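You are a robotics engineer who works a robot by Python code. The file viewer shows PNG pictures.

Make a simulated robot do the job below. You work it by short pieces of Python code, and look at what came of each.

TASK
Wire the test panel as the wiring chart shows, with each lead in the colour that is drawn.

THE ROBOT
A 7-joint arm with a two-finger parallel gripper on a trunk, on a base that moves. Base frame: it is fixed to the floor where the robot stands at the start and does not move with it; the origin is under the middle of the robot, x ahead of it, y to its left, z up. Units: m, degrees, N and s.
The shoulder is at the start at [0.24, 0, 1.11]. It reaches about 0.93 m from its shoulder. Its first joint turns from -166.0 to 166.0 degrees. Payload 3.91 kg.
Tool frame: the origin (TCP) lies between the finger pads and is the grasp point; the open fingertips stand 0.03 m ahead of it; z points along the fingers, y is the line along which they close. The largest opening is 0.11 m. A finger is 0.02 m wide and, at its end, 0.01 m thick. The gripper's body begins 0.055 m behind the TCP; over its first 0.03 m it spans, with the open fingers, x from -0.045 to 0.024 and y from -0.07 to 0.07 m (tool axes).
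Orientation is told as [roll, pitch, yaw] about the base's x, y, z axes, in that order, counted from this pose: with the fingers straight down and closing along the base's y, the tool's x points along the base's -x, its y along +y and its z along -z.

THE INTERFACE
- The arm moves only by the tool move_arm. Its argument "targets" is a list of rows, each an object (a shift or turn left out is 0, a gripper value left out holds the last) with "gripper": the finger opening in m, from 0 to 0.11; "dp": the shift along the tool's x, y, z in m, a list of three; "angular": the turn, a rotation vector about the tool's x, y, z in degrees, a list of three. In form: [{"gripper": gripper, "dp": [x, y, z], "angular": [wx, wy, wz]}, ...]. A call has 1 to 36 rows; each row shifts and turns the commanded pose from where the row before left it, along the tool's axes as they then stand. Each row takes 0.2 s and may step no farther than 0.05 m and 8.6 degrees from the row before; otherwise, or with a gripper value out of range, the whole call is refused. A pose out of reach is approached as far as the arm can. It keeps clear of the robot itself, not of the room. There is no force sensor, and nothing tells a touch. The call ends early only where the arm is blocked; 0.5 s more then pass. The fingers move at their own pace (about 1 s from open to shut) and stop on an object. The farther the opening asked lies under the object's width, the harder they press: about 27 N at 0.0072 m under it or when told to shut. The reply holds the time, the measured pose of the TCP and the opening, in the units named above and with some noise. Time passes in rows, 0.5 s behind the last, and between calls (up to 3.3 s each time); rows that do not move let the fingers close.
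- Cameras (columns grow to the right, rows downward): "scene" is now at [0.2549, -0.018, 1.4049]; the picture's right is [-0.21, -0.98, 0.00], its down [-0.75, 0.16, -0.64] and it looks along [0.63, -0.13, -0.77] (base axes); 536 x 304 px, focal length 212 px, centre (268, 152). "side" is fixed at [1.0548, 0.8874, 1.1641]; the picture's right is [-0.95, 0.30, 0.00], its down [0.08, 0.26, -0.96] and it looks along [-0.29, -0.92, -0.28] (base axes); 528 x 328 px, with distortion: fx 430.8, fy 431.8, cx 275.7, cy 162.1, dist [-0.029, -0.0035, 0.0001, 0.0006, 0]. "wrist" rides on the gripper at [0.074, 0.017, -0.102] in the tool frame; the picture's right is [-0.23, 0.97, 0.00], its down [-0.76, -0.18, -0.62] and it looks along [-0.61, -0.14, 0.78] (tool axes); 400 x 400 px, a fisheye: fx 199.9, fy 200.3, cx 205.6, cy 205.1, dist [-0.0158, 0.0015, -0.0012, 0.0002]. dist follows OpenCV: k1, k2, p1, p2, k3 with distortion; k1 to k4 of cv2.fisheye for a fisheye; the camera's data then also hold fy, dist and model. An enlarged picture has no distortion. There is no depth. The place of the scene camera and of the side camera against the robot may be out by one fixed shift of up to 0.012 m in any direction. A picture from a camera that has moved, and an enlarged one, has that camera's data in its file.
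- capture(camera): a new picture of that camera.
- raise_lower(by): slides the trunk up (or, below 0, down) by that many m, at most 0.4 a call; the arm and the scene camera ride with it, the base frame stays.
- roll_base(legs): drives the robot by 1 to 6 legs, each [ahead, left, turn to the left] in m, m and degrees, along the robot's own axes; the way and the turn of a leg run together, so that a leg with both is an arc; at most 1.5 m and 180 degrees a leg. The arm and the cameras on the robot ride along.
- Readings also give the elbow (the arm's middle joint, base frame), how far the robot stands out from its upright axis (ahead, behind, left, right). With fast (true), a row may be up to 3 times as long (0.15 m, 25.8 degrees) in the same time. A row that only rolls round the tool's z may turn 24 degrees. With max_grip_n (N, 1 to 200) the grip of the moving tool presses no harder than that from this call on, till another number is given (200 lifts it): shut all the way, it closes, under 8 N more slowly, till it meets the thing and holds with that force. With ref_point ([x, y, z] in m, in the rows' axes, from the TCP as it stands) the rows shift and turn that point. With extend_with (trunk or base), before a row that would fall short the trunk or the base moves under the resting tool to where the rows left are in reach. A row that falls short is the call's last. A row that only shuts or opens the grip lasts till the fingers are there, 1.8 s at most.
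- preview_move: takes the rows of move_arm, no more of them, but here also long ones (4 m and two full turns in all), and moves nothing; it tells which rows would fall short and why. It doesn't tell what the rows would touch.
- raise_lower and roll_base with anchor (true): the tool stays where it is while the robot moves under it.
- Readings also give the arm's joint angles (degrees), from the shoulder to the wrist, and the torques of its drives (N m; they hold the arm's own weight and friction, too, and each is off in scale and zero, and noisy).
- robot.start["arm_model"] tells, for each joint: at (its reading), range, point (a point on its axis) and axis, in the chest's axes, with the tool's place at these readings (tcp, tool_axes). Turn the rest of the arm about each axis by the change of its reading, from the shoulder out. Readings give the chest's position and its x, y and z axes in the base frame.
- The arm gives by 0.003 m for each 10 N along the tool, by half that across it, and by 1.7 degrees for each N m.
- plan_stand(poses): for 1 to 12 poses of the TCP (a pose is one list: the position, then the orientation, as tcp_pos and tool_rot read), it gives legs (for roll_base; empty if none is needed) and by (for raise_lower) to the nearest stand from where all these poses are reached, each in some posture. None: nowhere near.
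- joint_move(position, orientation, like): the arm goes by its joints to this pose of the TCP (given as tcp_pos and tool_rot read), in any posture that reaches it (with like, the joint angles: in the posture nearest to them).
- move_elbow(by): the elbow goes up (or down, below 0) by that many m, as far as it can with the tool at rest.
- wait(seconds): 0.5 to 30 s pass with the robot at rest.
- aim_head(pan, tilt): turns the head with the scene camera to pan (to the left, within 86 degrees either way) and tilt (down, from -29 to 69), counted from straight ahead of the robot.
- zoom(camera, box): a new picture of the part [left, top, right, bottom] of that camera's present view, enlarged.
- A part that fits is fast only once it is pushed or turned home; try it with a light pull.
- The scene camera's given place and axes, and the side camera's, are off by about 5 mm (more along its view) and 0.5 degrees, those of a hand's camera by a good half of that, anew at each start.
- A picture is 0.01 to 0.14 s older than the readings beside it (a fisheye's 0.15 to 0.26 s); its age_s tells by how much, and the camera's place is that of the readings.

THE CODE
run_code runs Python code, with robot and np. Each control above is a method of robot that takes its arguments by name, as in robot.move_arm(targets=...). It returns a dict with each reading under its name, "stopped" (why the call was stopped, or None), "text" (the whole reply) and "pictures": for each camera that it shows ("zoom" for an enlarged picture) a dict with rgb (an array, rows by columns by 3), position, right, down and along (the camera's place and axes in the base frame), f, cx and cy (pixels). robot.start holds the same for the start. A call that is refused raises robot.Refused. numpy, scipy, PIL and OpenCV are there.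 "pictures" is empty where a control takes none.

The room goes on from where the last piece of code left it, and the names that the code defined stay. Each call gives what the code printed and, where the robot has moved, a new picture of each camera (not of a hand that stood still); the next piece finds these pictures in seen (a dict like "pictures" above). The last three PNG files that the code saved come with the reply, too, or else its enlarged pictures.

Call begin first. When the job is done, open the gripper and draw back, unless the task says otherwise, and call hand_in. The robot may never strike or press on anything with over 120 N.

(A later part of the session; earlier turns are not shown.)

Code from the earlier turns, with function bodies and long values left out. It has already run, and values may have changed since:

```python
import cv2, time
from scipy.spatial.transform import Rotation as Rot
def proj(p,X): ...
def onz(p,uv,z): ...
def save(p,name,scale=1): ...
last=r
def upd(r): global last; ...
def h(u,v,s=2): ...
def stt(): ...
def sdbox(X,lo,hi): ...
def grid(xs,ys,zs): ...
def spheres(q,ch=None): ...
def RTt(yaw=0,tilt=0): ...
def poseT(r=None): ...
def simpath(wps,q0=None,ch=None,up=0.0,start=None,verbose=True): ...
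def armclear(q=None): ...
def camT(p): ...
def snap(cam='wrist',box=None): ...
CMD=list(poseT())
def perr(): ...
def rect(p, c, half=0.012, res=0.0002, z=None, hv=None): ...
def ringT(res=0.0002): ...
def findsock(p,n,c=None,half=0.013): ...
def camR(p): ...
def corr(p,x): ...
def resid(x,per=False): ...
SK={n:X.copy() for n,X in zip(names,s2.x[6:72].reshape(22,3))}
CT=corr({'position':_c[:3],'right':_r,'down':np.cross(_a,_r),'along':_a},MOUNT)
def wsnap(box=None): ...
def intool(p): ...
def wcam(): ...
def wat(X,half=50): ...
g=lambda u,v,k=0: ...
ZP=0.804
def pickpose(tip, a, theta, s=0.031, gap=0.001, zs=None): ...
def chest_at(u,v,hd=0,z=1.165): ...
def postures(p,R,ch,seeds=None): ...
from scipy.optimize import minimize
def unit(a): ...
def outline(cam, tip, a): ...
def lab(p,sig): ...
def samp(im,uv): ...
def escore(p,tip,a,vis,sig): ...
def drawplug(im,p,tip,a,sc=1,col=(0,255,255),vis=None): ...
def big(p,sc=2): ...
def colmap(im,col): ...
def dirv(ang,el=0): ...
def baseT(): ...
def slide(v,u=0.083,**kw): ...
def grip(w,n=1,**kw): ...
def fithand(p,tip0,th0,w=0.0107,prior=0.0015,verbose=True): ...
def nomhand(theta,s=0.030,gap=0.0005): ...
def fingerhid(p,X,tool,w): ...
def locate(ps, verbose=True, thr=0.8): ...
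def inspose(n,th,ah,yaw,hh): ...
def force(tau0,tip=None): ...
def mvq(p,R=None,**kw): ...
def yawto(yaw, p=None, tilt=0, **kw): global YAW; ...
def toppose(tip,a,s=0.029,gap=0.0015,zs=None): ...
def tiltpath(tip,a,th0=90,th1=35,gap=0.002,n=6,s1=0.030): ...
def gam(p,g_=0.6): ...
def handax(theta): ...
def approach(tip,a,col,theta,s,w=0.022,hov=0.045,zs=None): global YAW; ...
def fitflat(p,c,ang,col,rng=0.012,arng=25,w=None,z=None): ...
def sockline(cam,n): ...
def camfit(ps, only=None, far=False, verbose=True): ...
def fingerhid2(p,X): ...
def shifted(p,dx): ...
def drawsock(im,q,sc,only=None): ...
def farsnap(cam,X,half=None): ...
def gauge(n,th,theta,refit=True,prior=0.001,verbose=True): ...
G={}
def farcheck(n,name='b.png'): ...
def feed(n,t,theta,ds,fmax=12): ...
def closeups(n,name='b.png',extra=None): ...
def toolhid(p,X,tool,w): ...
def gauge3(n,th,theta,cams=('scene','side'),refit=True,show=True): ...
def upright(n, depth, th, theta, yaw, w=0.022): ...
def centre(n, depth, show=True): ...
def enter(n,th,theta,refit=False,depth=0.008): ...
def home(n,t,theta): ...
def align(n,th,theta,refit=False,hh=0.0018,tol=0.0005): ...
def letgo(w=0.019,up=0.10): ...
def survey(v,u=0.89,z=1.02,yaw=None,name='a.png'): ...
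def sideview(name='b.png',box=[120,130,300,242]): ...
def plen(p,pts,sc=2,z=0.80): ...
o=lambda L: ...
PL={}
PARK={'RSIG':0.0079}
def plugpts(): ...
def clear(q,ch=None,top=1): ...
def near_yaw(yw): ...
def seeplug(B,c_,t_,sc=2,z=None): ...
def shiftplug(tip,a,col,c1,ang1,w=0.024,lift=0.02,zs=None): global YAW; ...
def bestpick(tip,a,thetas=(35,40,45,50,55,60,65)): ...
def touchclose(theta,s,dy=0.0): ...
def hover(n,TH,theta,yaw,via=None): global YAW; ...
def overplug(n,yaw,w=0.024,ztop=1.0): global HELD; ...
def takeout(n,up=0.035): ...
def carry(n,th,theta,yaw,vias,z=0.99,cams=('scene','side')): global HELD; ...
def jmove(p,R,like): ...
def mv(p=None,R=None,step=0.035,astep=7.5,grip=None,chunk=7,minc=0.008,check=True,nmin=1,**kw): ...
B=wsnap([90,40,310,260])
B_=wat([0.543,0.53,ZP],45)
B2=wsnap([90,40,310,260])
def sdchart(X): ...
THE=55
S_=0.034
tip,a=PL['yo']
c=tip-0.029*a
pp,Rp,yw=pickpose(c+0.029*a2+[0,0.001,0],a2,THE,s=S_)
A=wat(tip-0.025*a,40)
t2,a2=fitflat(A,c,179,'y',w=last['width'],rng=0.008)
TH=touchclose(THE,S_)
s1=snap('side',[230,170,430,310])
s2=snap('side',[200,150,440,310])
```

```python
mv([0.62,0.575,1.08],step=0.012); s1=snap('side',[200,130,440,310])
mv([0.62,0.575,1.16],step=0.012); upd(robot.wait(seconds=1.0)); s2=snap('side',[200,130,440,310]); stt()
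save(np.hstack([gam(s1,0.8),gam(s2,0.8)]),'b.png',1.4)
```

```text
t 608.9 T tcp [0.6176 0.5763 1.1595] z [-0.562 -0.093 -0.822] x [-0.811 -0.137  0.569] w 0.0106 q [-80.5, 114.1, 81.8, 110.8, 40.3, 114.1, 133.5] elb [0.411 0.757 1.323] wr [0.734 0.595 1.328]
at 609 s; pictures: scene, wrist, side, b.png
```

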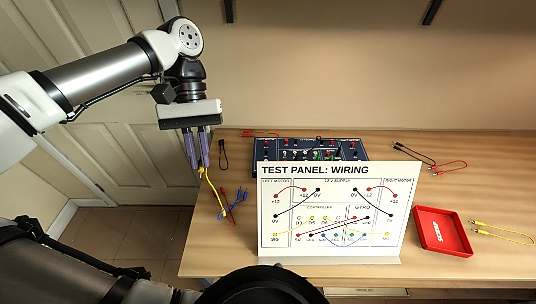

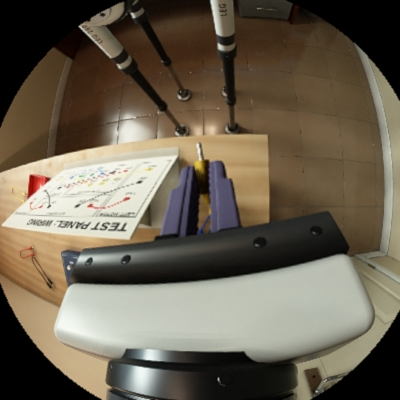

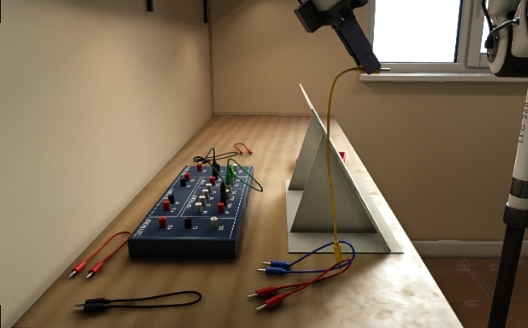

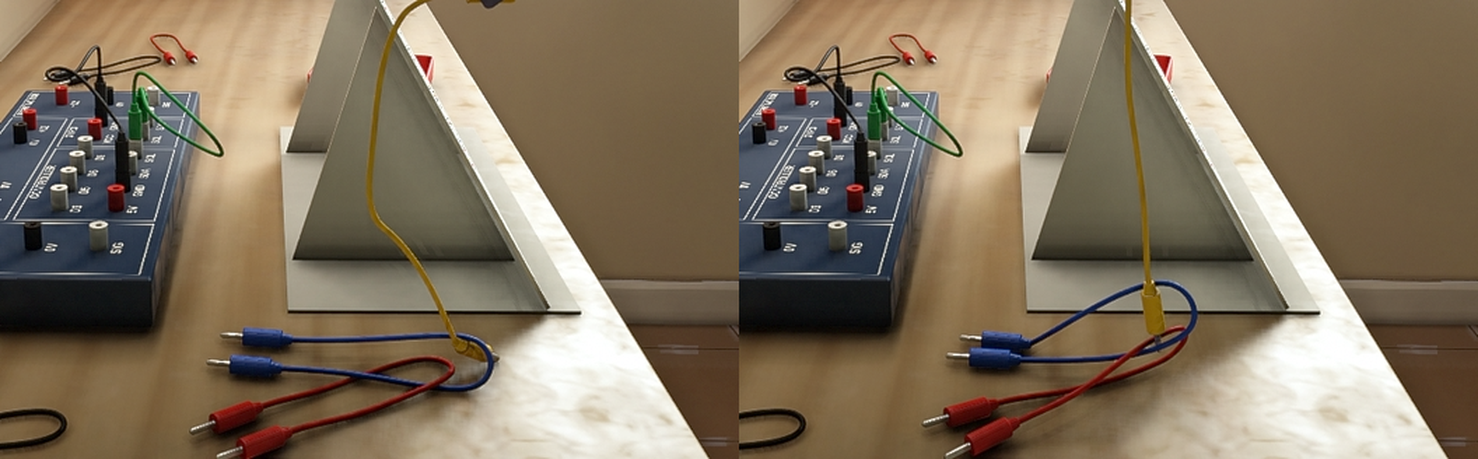

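```python
s1=snap('side',[290,225,378,280]); s0=snap('scene',[190,180,280,231])
mv([0.635,0.62,1.16],RTt(-350.5,-25),step=0.012); upd(robot.wait(seconds=1.0)); s2=snap('side',[240,200,420,312]); stt()
save(np.hstack([gam(s1,0.8),gam(s2,0.8)]),'b.png',1.4); save(gam(s0,0.8),'c.png',1.3)
```

```text
t 611.4 T tcp [0.6336 0.6224 1.1614] z [-0.419 -0.068 -0.906] x [-0.893 -0.148  0.424] w 0.0106 q [-85.4, 112.4, 78.4, 108.8, 49.5, 113.0, 140.5] elb [0.384 0.768 1.314] wr [0.719 0.636 1.347]
at 611 s; pictures: scene, wrist, side, b.png, c.png
```

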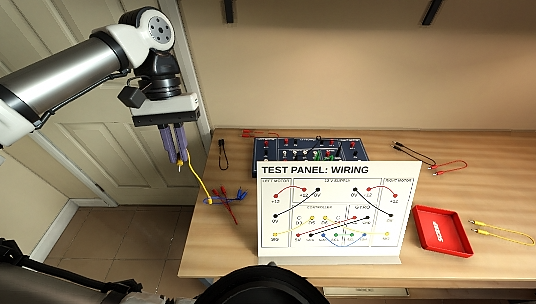

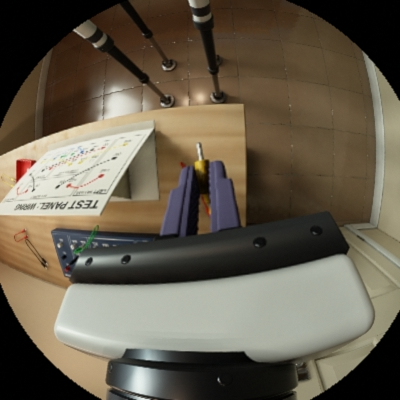

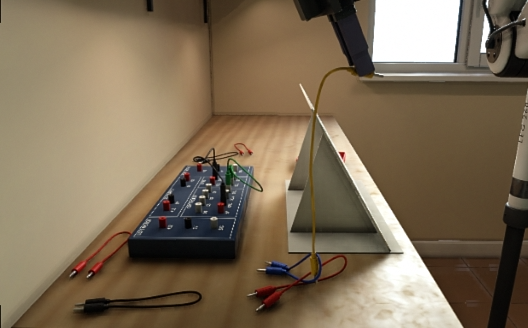

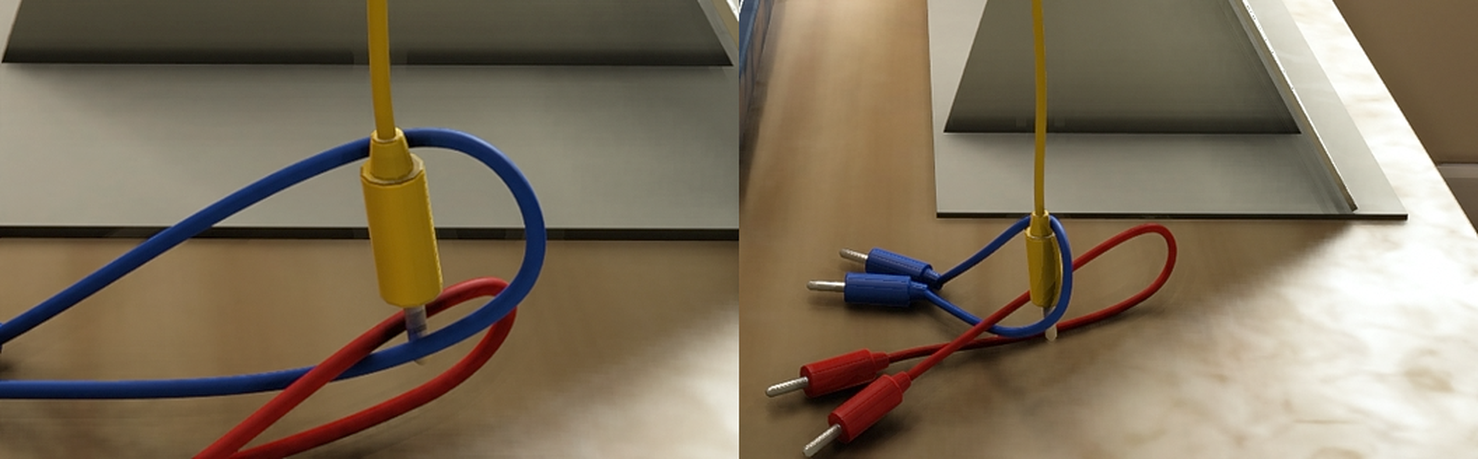

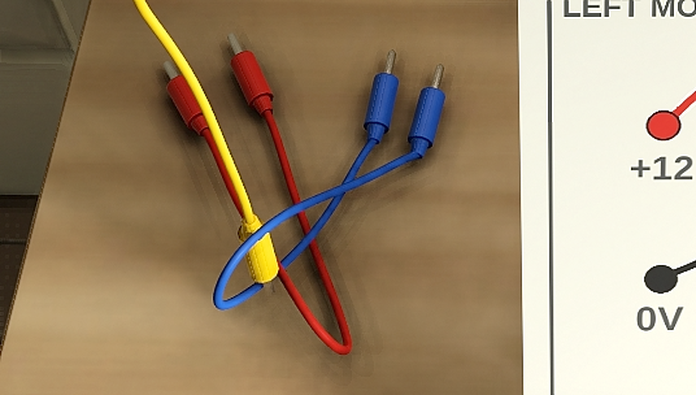

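```python
mv([0.62,0.575,1.14],step=0.012); s1=snap('side',[240,200,420,312])
mv([0.585,0.545,1.07],step=0.012); upd(robot.wait(seconds=1.0)); s2=snap('side',[240,200,420,312]); stt()
save(np.hstack([gam(s1,0.8),gam(s2,0.8)]),'b.png',1.4); save(gam(snap('scene',[190,175,290,245]),0.8),'c.png',1.3)
```

```text
t 615.7 T tcp [0.5835 0.5465 1.0697] z [-0.419 -0.068 -0.906] x [-0.893 -0.148  0.424] w 0.0106 q [-85.7, 108.1, 83.8, 128.4, 52.3, 99.0, 127.3] elb [0.383 0.779 1.285] wr [0.669 0.56  1.255]
at 616 s; pictures: scene, wrist, side, b.png, c.png
```

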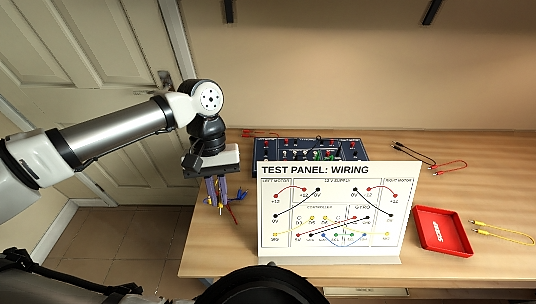

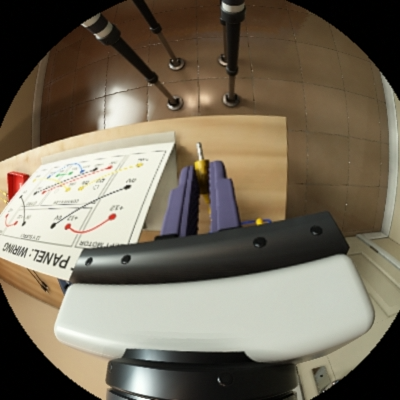

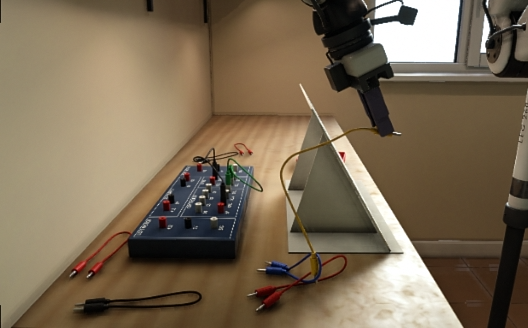

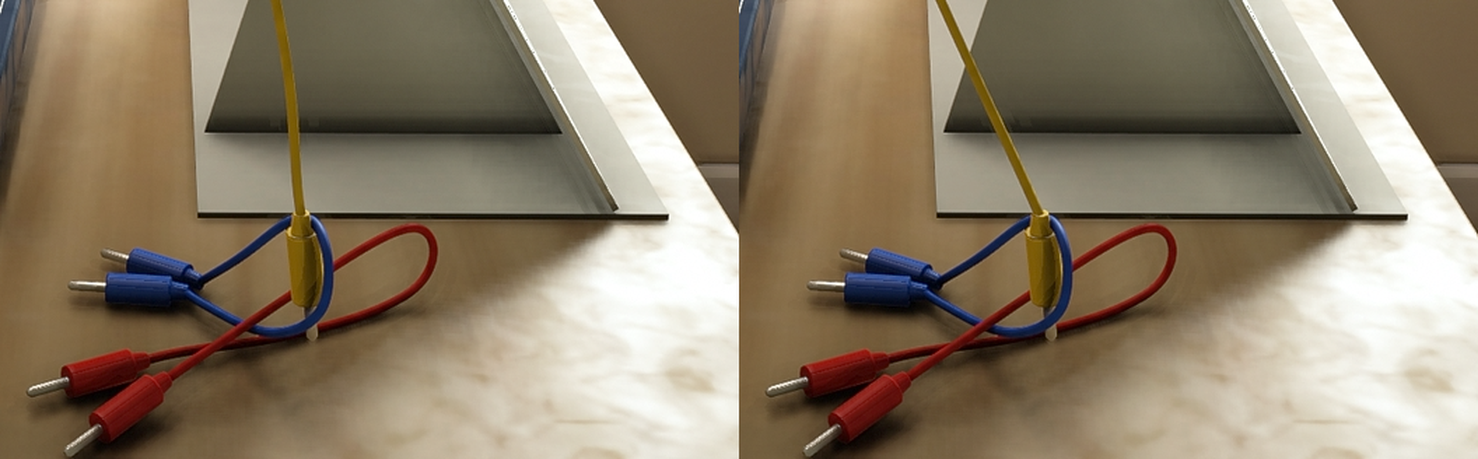

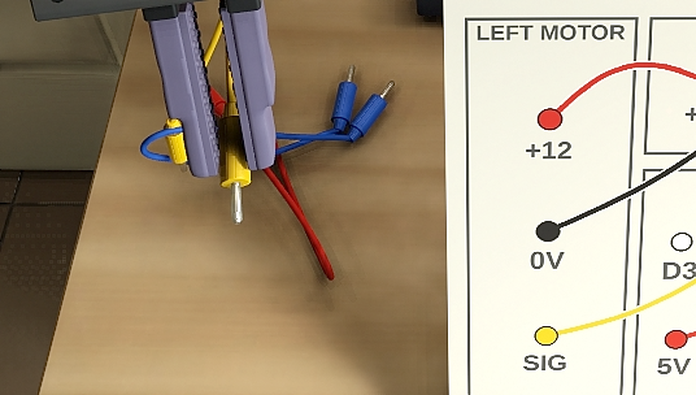

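```python
mv([0.63,0.59,1.12],RTt(-345,0),step=0.015); YAW=-345; s1=snap('side',[240,180,420,312])
mv([0.64,0.595,1.17],RTt(-345,10),step=0.01); s2=snap('side',[240,180,420,312])
mv([0.64,0.58,1.21],RTt(-345,10),step=0.01); upd(robot.wait(seconds=1.0)); s3=snap('side',[240,180,420,312]); stt()
save(np.hstack([gam(s,0.8)[:,60:470] for s in(s1,s2,s3)]),'b.png',1.3)
```

```text
t 621.5 T tcp [0.6383 0.582  1.21  ] z [ 0.169  0.046 -0.985] x [-0.952 -0.25  -0.175] w 0.0106 q [-96.1, 110.8, 56.9, 125.1, 61.5, 96.3, 127.0] elb [0.317 0.772 1.317] wr [0.603 0.574 1.413]
at 622 s; pictures: scene, wrist, side, b.png
```

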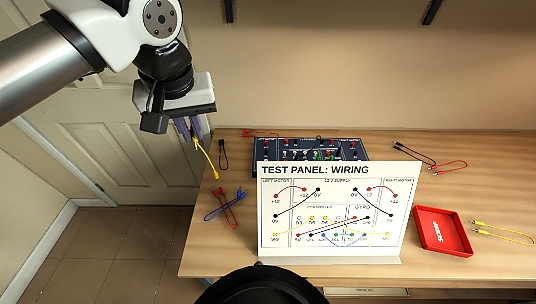

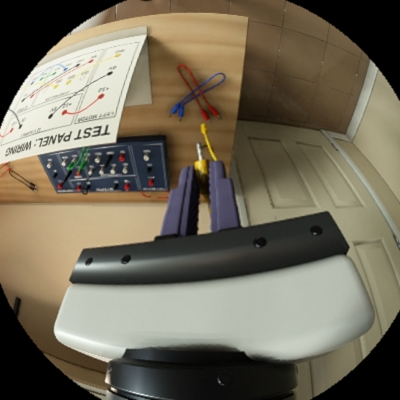

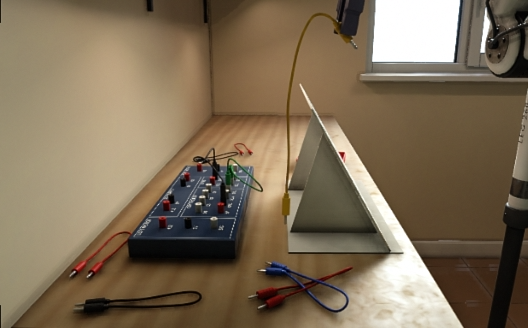

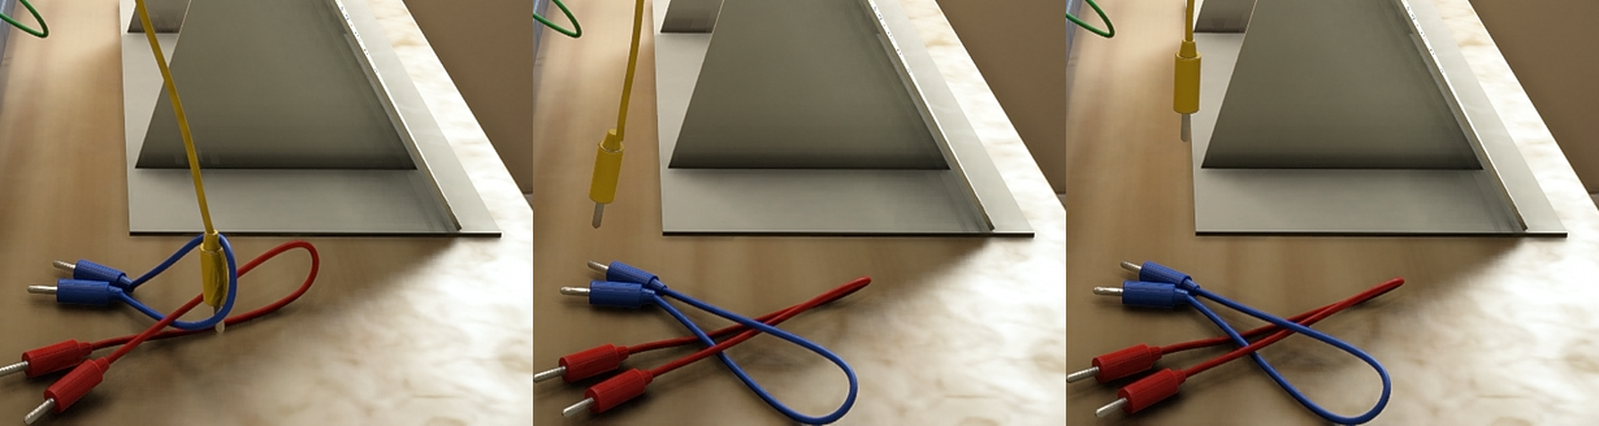

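```python
yawto(-90,[0.70,0.60,1.17],tilt=10,astep=6); stt()
mv([0.80,0.62,1.12],RTt(-90,50),step=0.02,astep=5); upd(robot.wait(seconds=1)); s1=snap('side',[100,100,400,320]); stt()
mv([0.86,0.61,1.0],RTt(-90,55),step=0.015); s2=snap('side',[100,100,400,320])
pi,Ri=inspose('L0V',TH,handax(THE),-90,0.012)
mv(pi+[0,0.03,0.03],Ri,step=0.02); mv(pi,Ri,step=0.015); stt(); print(clear(last['joint angles'],top=2))
e,t,a,im=gauge3('L0V',TH,THE,refit=False)
save(np.hstack([gam(s1,0.8),gam(s2,0.8)]),'a.png',1.2)
```

```text
t 635.1 T tcp [0.6989 0.6016 1.1705] z [ 0.003 -0.17  -0.985] x [ 0.005  0.985 -0.17 ] w 0.0106 q [-88.0, 111.7, 73.3, 110.1, 55.0, 92.3, -117.7] elb [0.369 0.771 1.312] wr [0.698 0.637 1.373]
t 638.8 T tcp [0.7991 0.6214 1.1206] z [ 0.001 -0.765 -0.644] x [ 0.007  0.644 -0.765] w 0.0106 q [-75.9, 90.4, 78.1, 82.0, 41.6, 92.9, -102.7] elb [0.445 0.783 1.181] wr [0.798 0.78  1.253]
t 644.9 T tcp [0.8967 0.466  0.9121] z [-0.003 -0.818 -0.575] x [ 0.003  0.575 -0.818] w 0.0106 q [-55.8, 72.7, 88.4, 72.2, 52.4, 74.1, -96.6] elb [0.544 0.707 1.061] wr [0.898 0.634 1.027]
[(0.087, 'table', 'cam'), (0.089, 'panel', 'body')]
tip-socket mm [ 0.6  3.2 10.1] axis [ 0.001  0.002 -1.   ] camfix [ 0.6  1.5 -1.4] 0.43
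  3-view [0.8 3.1 9.9] axis [ 0.002  0.039 -0.999] bias [ 0.1 -0.2 -0.2  1.1] [('scene', 34), ('side', 36)]
at 645 s; pictures: scene, wrist, side, b.png, a.png
```

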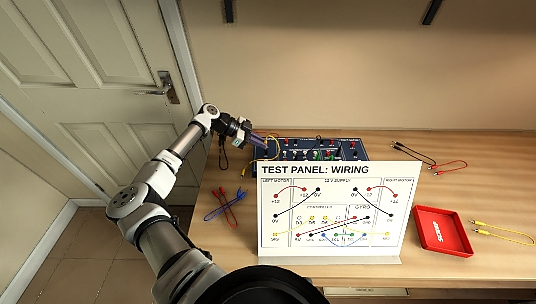

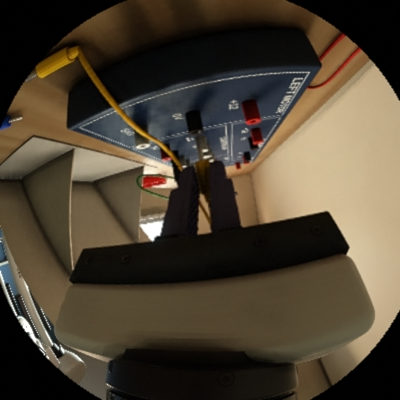

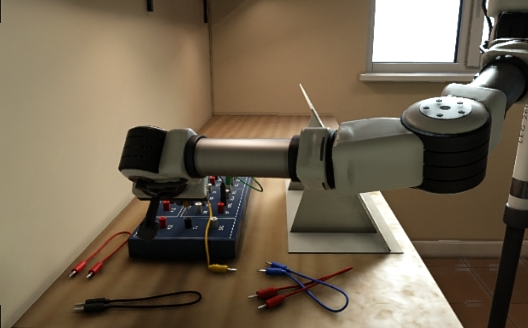

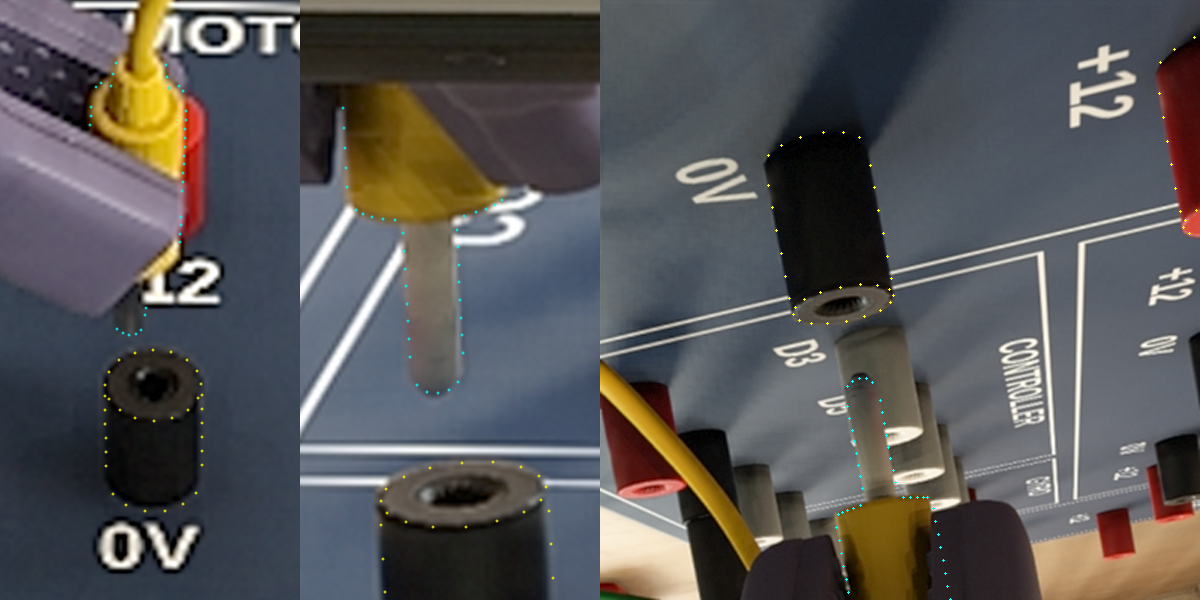

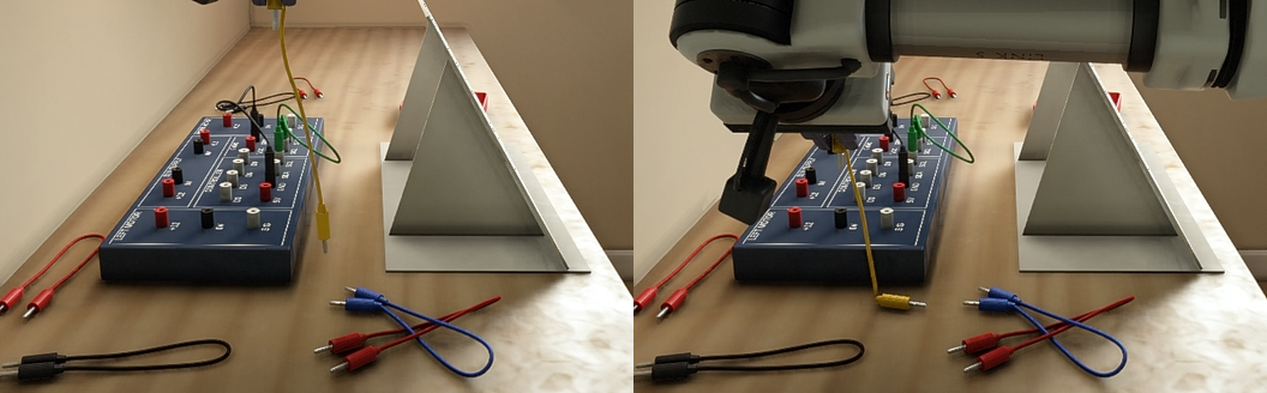

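```python
t,e=enter('L0V',TH,THE); PARK['L0V']=-e[2]
letgo(0.022,0.10); mv([0.86,0.58,1.0],RTt(-90,0),grip=0.07); yawto(-180,[0.82,0.52,1.0]); upd(robot.wait(seconds=1))
B=wsnap([110,50,310,250]); save(gam(big(B,2),0.8),'b.png'); sideview('c.png',box=[130,150,330,300])
```

```text
tip-socket mm [ 0.6  3.3 10.3] axis [ 0.001  0.002 -1.   ] camfix [ 0.6  1.5 -1.4] 0.43
tip-socket mm [-1.3 -0.2  2.5] axis [ 0.002  0.003 -1.   ] camfix [-0.9  1.6 -1.3] 0.42
tip-socket mm [-0.2  0.6  2.9] axis [ 0.002  0.003 -1.   ] camfix [ 0.3  2.2 -1.2] 0.43
enter  1:[-0.  0.  0.] 3:[ 4. -1.  0.] 5:[ 2. -0.  2.]
tip-socket mm [-0.1  0.4 -3.6] axis [ 0.006 -0.002 -1.   ] camfix [ 0.1  3.  -0.9] 0.42
tip-socket mm [ 0.1  0.5 -7.9] axis [ 0.005 -0.004 -1.   ] camfix [ 0.1  1.6 -2. ] 0.41
0.0215
at 663 s; pictures: scene, wrist, side, a.png, b.png, c.png
```

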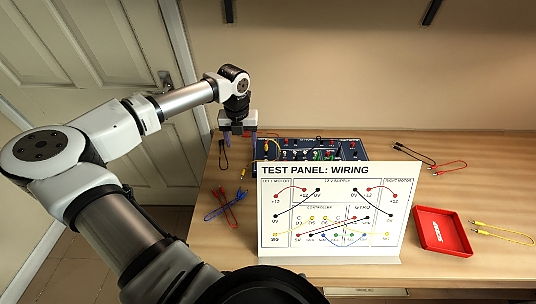

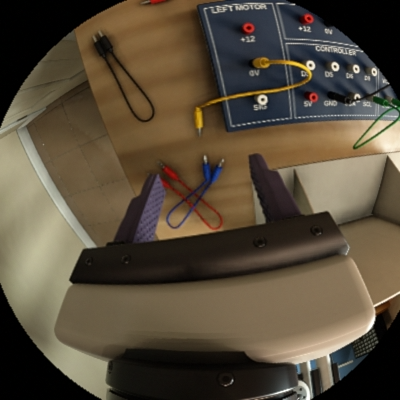

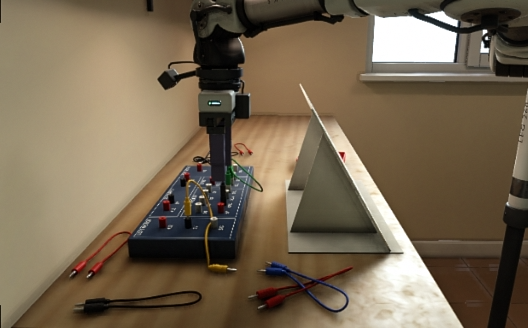

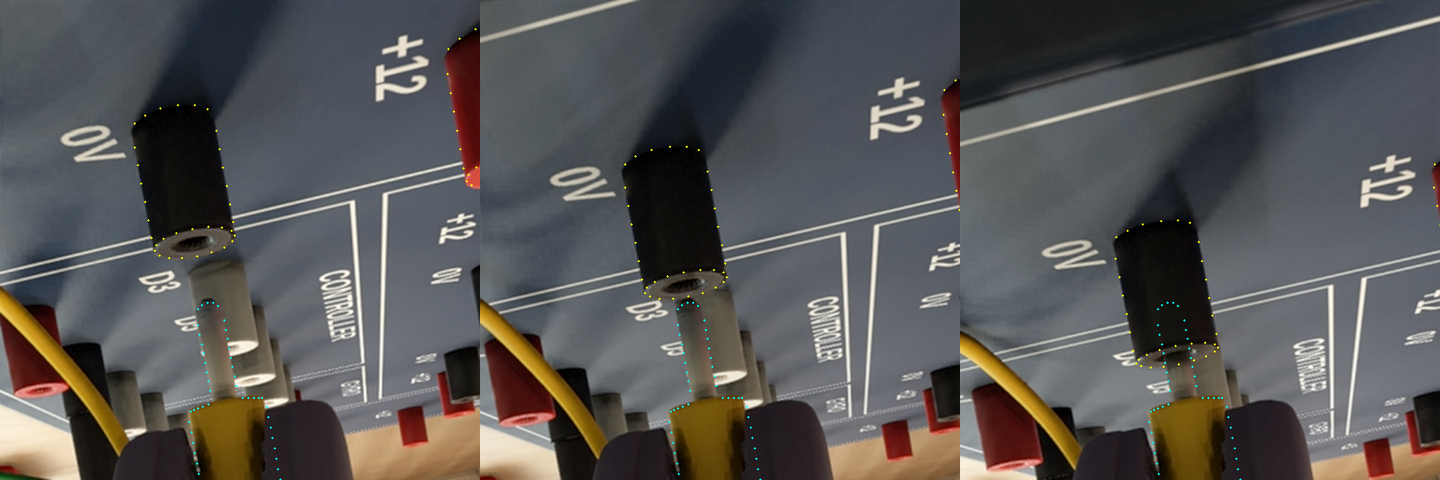

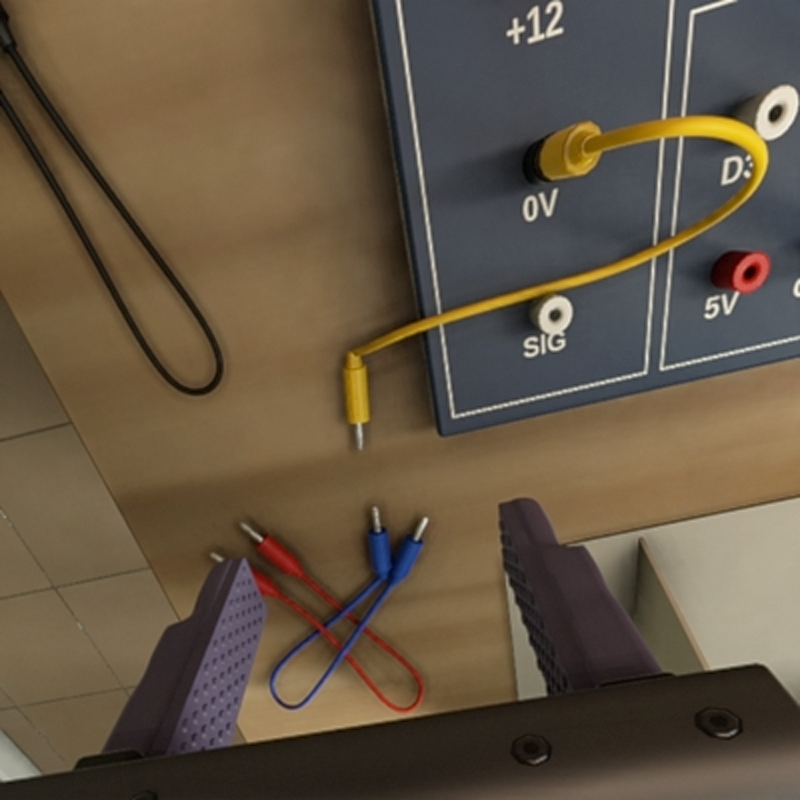

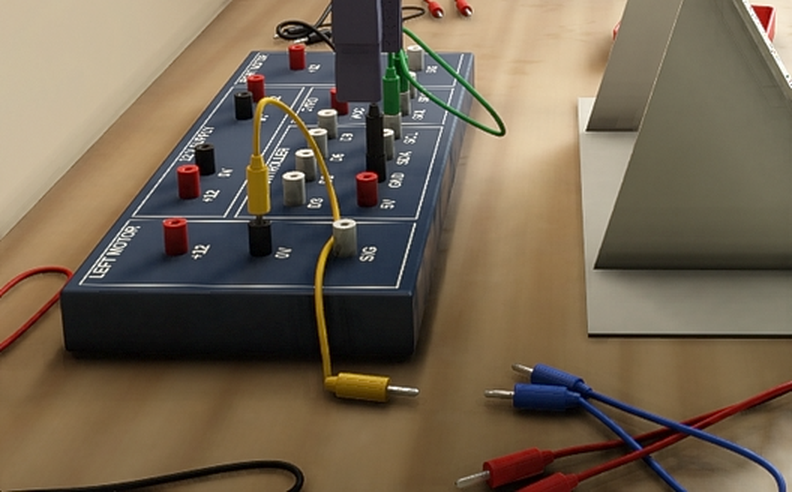

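```python
tip,a=seeplug(B,(356,395),(360,448))
A=wat(tip-0.029*a,35); tip,a=fitflat(A,tip-0.029*a,np.degrees(np.arctan2(a[1],a[0])),'y',w=0.07)
c=tip-0.029*a
yawto(-350,[0.86,0.57,0.99],grip=0.026); stt()
for hd in (180,190):
    print(hd); bestpick(c+0.029*dirv(hd),dirv(hd),(50,58,65))
```

```text
plug at [0.8264 0.5313 0.804 ] heading 170
fitflat edge 0.42 tip [0.7983 0.5362 0.804 ] ang 169.8
t 669.8 T tcp [0.8587 0.5703 0.9935] z [ 0.  0. -1.] x [-0.986 -0.167  0.   ] w 0.0259 q [-59.5, 94.6, 90.5, 91.5, 85.4, 89.2, 138.4] elb [0.533 0.734 1.199] wr [0.858 0.571 1.197]
180
50 0 (0.015, 'plugs', 'body') err 0.000 lim 0 [-22.  94. 145.  49.  38.  95. 172.]
58 0 (0.015, 'plugs', 'body') err 0.000 lim 5 [-27. 100. 142.  62.  41.  84. 167.]
65 0 (0.015, 'plugs', 'body') err 0.000 lim 8 [-32. 103. 139.  71.  46.  75. 163.]
190
50 -350 (0.017, 'panel', 'body') err 0.000 lim 4 [-25.  94. 143.  48.  34.  95. 165.]
58 -350 (0.026, 'panel', 'body') err 0.000 lim 6 [-29.  99. 141.  61.  38.  83. 161.]
65 -350 (0.026, 'plugs', 'body') err 0.000 lim 9 [-34. 102. 138.  70.  43.  75. 156.]
at 670 s; pictures: scene, wrist, side, 1151_zoom.png
```

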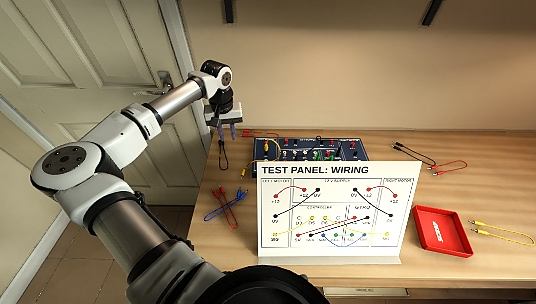

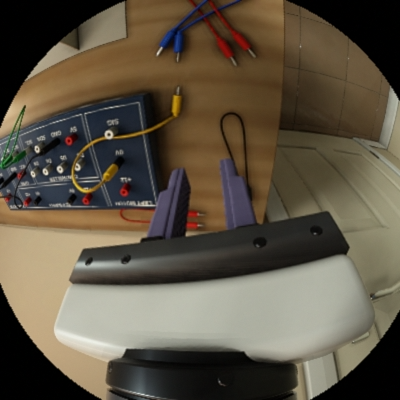

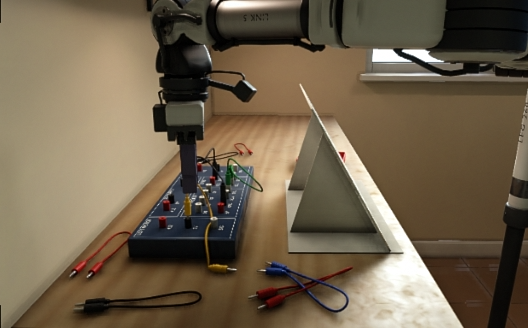

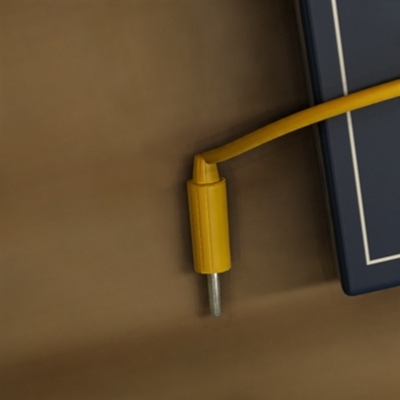

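```python
def approach(tip,a,col,theta,s,w=0.022,hov=0.045,zs=None,off=0,dy=0):
    global YAW
    def pk(tip,a):
        ang=np.degrees(np.arctan2(a[1],a[0])); a2=dirv(ang+off); c=tip-(s-0.003)*a+dy*dirv(ang-90)
        return pickpose(c+(s-0.003)*a2,a2,theta,s=s,zs=zs)
    pp,Rp,yw=pk(tip,a); yw=near_yaw(yw)
    mv(pp+[0,0,hov],Rp,grip=w,minc=0.004); YAW=yw; upd(robot.wait(seconds=0.5))
    ims=[]; z=None if zs is None else zs+0.006
    for hh in (0.013,0.001):
        A=wat(tip-0.025*a,40); ang=np.degrees(np.arctan2(a[1],a[0]))
        t2,a2=fitflat(A,tip-0.029*a,ang,col,w=last['width'],z=z,rng=0.009); ims.append(gam(drawplug(big(A,1.1),A,t2,a2,1.1),0.8))
        if np.linalg.norm(t2-tip)>0.012: print('plug moved far'); save(np.hstack(ims),'a.png'); return t2,a2,False
        tip,a=t2,a2; pp,Rp,_=pk(tip,a)
        tau0=np.array(last['joint torques'])
        mv(pp+[0,0,hh],Rp,step=0.012,minc=0.003); upd(robot.wait(seconds=0.5))
    print('force',force(tau0).round(1),perr())
    A=wat(tip-0.025*a,40); t2,a2=fitflat(A,tip-0.029*a,np.degrees(np.arctan2(a[1],a[0])),col,w=last['width'],z=z,rng=0.009)
    ims.append(gam(drawplug(big(A,1.1),A,t2,a2,1.1),0.8)); save(np.hstack(ims),'a.png')
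    d=A['tool'][1].T@(t2-(s-0.003)*a2-A['tool'][0])-(nomhand(theta,s)-(s-0.003)*handax(theta)); print('grasp point off mm',(d*1e3).round(1),'deg %.1f'%np.degrees(np.arcsin(np.cross(a,a2)[2])))
    G['dy']=d[1]
    return t2,a2,bool(np.linalg.norm(d)<0.005)
THE=60;S_=0.033
pp,Rp,yw=pickpose(c+0.029*dirv(184),dirv(184),THE,s=S_); mv(pp+[0,0.02,0.12],Rp)
tip,a,ok=approach(tip,a,'y',THE,S_,w=0.026,off=14); print(ok); stt()
```

```text
fitflat edge 0.50 tip [0.7978 0.5344 0.804 ] ang 169.9
fitflat edge 0.47 tip [0.7981 0.5346 0.804 ] ang 170.1
force [-0.2 -0.1  0.1] (array([-0.9, -0.2,  3.1]), array([-0.31, -0.62, -0.4 ]))
fitflat edge 0.46 tip [0.7976 0.5368 0.804 ] ang 170.4
grasp point off mm [-2.5  2.6  3.8] deg 0.3
False
t 675.6 T tcp [0.8361 0.53   0.8341] z [-0.49  -0.037 -0.871] x [-0.87  -0.053  0.491] w 0.0259 q [-41.4, 83.9, 106.3, 65.9, 74.7, 98.6, 152.1] elb [0.61  0.655 1.117] wr [0.938 0.537 1.011]
at 676 s; pictures: scene, wrist, side, a.png
```

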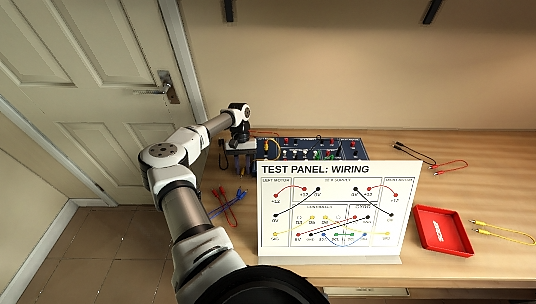

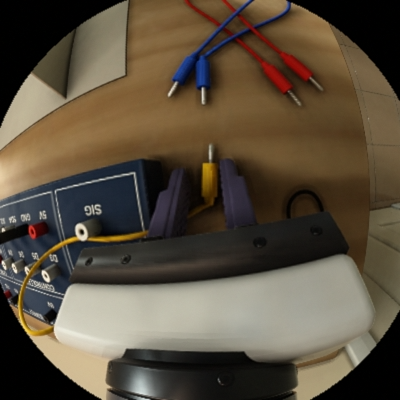

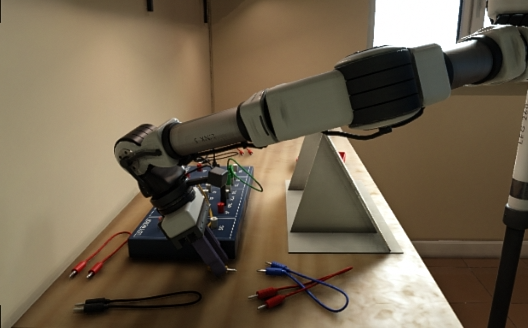

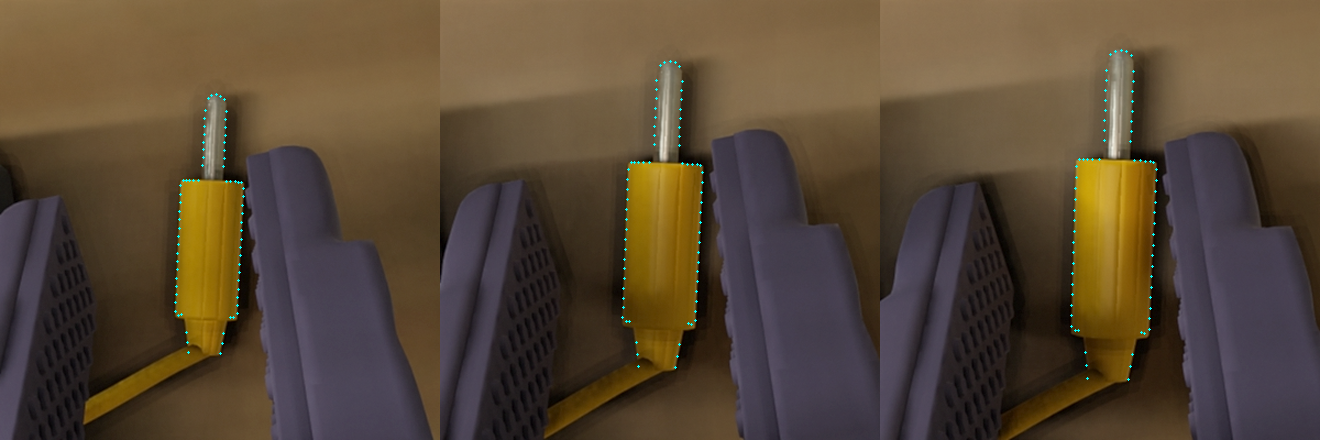

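```python
CMD[0]=CMD[0]+[-0.001,0,0.003]; CMD[1]=Rot.from_rotvec(np.radians([-0.15,-0.4,-0.25])).as_matrix()@CMD[1]
mvq(CMD[0]-[0,0,0.003])
TH=touchclose(THE,S_,0.002)
mv([0.83,0.56,0.95],RTt(YAW,0),step=0.02)
yawto(-90,[0.835,0.55,0.96],astep=6); s1=snap('side',[130,150,330,300])
hover('LSIG',TH,THE,-90,via=[0.84,0.53,0.96])
e,t,a,im=gauge3('LSIG',TH,THE,refit=False)
save(np.hstack([gam(s1,0.8),gam(snap('scene',[225,110,325,180]),0.8)[:304].repeat(1,0)[:,:528] if False else gam(s1,0.8)*0])[:,:528],'a.png',1.2)
```

```text
touch  0.1 1.6 w 0.0107 0.0107
fithand 0.366 [-3.41 -0.15  0.71  0.06  0.21] tip [0.0186 0.0002 0.0395] theta 61.4
fithand 0.303 [-4.15 -0.25 -2.64  0.03  0.05] tip [0.0162 0.0001 0.0421] theta 54.7
w 0.0107
TH [0.0178 0.     0.0397] slide mm -4.0
t 699.5 T tcp [0.8485 0.4672 0.9003] z [ 0.006 -0.866 -0.5  ] x [-0.005  0.5   -0.866] w 0.0107 q [-64.4, 74.2, 97.2, 82.7, 43.8, 67.4, -92.8] elb [0.502 0.739 1.071] wr [0.846 0.645 1.003]
[(0.06, 'plugs', 'body'), (0.066, 'table', 'cam')]
tip-socket mm [-0.1  3.9  8.1] axis [-0.002 -0.001 -1.   ] camfix [-1.   2.  -1.6] 0.40
  3-view [-0.2  2.8  8. ] axis [-0.002  0.004 -1.   ] bias [-0.1 -1.1 -0.1  0.1] [('scene', 32)]
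at 700 s; pictures: scene, wrist, side, c.png, b.png, a.png
```

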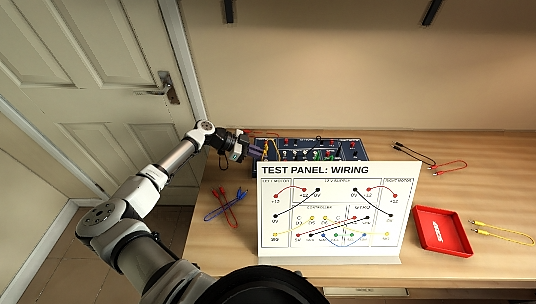

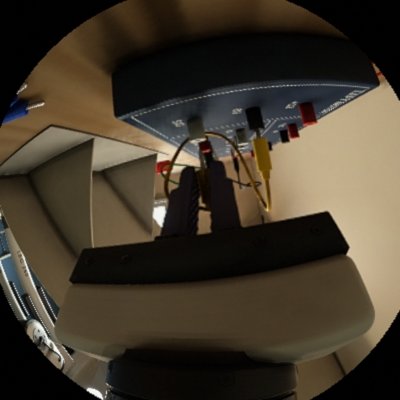

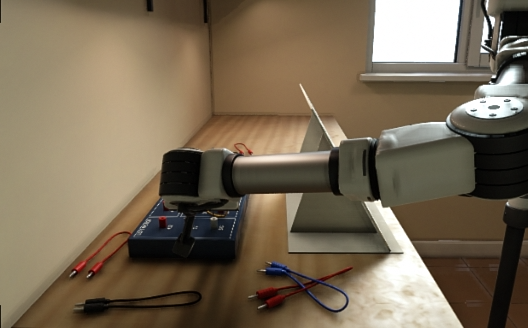

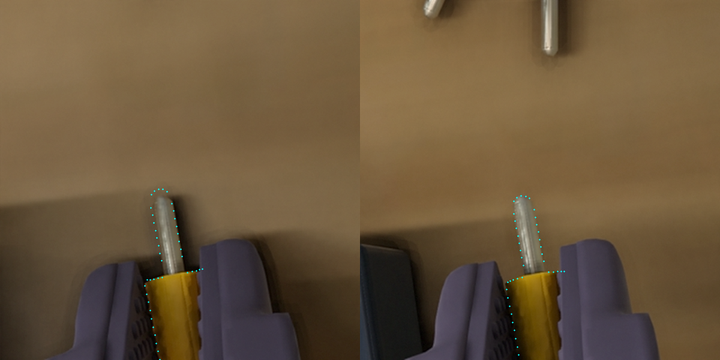

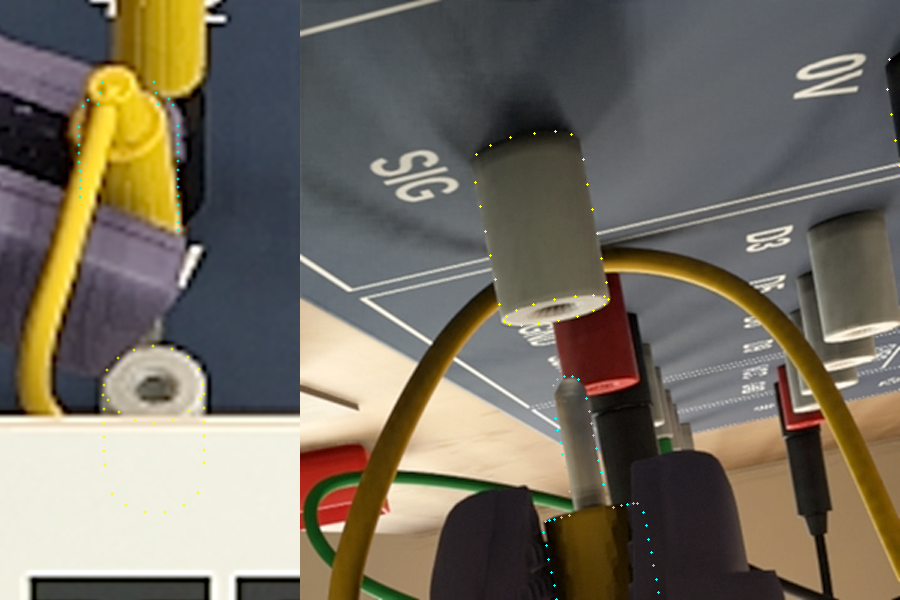

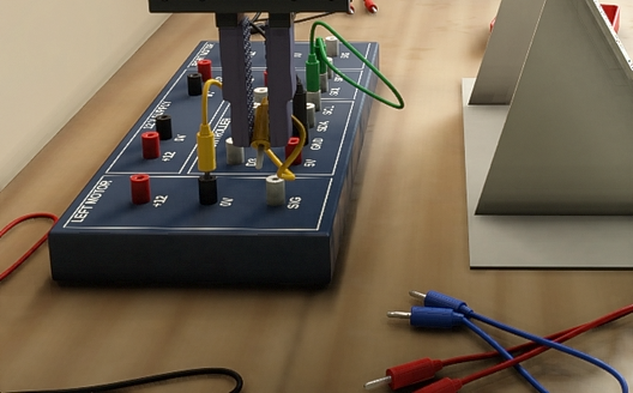

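```python
def freefit(n,th,theta,cams=('scene','side'),thr=(-12,-8,-4,0,4,8)):
    upd(robot.wait(seconds=0.5))
    W=wsnap([110,50,300,240]); A=wsnap([160,120,250,210]); dx,_=camfit([W,A],verbose=False)
    qa=shifted(A,dx); Rt=camR(qa)@camR(CT).T; Pt=qa['position']-Rt@CT['position']; views=[qa]
    for cam in cams:
        S_=farsnap(cam,Pt+Rt@(th-0.02*handax(theta))); near=[m for m in SK if np.linalg.norm(SK[m]-SK[n])<0.13]
        d_,sc_=camfit([S_],only=near,far=True,verbose=False)
        if sc_>0.2: views.append(shifted(S_,d_))
    def f(x):
        a=handax(theta+2*x[2]); return Pt+Rt@(th+np.array([x[0],0,x[1]])*1e-3),Rt@a
    best=None; wv=unit(th-CT['position'])[[0,2]]
    for dth in thr:
        for dd in(-2.5,0,2.5):
            x=np.r_[wv*dd,dth/2]
            for sig in(3,1.2):
                vis=[~toolhid(q,outline(q['position'],*f(x))[0],(Pt,Rt),0.0107) for q in views]
                cost=lambda x:-sum(escore(q,*f(x),v,sig)*min(1,v.sum()/40) for q,v in zip(views,vis) if v.sum()>12)
                o=minimize(cost,x,method='Nelder-Mead',options=dict(initial_simplex=x+np.vstack([np.zeros(3),np.eye(3)*0.2*sig]),xatol=0.05,fatol=2e-4));x=o.x
            sc=-np.mean([escore(q,*f(x),v,1.2) for q,v in zip(views,vis) if v.sum()>12])
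            if best is None or sc<best[0]: best=(sc,x,vis)
    x=best[1]; t=th+np.array([x[0],0,x[1]])*1e-3; print('freefit %.3f'%-best[0],t,'theta %.1f'%(theta+2*x[2]),[(q['cam'],int(v.sum())) for q,v in zip(views,best[2])])
    ims=[]
    for q,v in zip(views,best[2]):
        sc={'scene':5,'side':3,'wrist':1.5}[q['cam']]; im_=drawplug(gam(big(q,sc),0.7),q,*f(x),sc,vis=v)
        u,v_=(proj(q,f(x)[0]-0.02*f(x)[1])[0]*sc); ims.append(cv2.getRectSubPix(im_,(320,560),(float(u),float(v_))))
    save(np.hstack(ims),'b.png'); return t,theta+2*x[2]
mvq(CMD[0]+[0,0,0.012])
TH2,THE2=freefit('LSIG',TH,THE,cams=('scene',))
```

```text
freefit 0.517 [0.0159 0.     0.0427] theta 54.9 [('wrist', 51), ('scene', 38)]
at 701 s; pictures: scene, wrist, side, b.png
```

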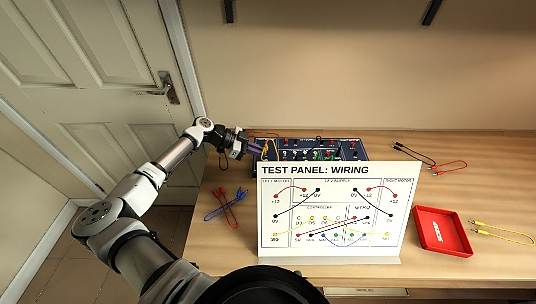

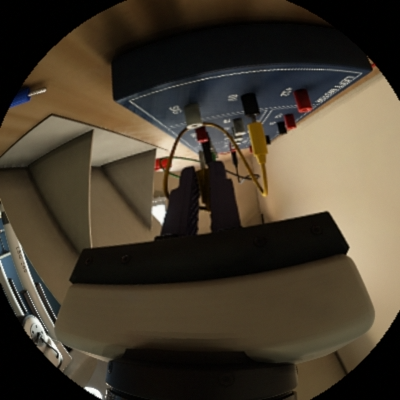

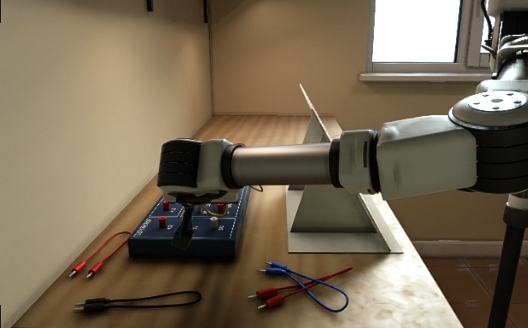

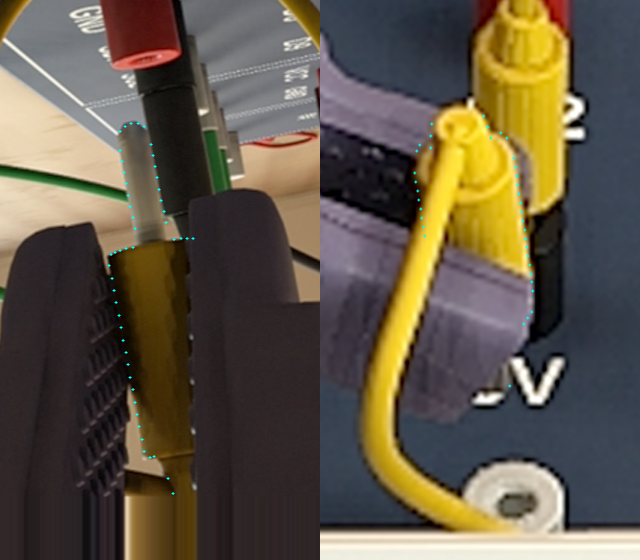

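```python
TH,THE=TH2,54.0
pi,Ri=inspose('LSIG',TH,handax(THE),-90,0.014); mv(pi,Ri)
TH2,THE2=freefit('LSIG',TH,THE,cams=('scene',),thr=(-4,0,4))
if abs(THE2-THE)<2.5 and np.linalg.norm(TH2-TH)<0.0015:
    TH=(TH+TH2)/2; t,e=enter('LSIG',TH,THE)
```

```text
freefit 0.531 [0.016  0.     0.0427] theta 55.0 [('wrist', 52), ('scene', 35)]
tip-socket mm [ 1.3  4.6 10.2] axis [-0.001 -0.    -1.   ] camfix [-0.2  2.1 -2.8] 0.43
tip-socket mm [0.4 0.4 1.1] axis [-0.002 -0.    -1.   ] camfix [ 0.9  2.  -1.4] 0.38
tip-socket mm [-0.2 -0.6  2.5] axis [-0.001 -0.    -1.   ] camfix [ 0.9  2.2 -2.7] 0.39
tip-socket mm [-0.4  0.3  1.3] axis [-0.001 -0.001 -1.   ] camfix [ 1.5  2.2 -2.5] 0.37
enter  1:[-1.  1.  1.] 3:[-0. -0.  1.] 5:[0. 0. 3.]
tip-socket mm [ 0.2  0.4 -3.5] axis [-0.001 -0.001 -1.   ] camfix [ 0.6  2.2 -2.2] 0.39
tip-socket mm [ 0.3  0.3 -7.5] axis [-0.004 -0.001 -1.   ] camfix [ 0.1  2.2 -3.2] 0.38
at 712 s; pictures: scene, wrist, side, b.png, a.png
```

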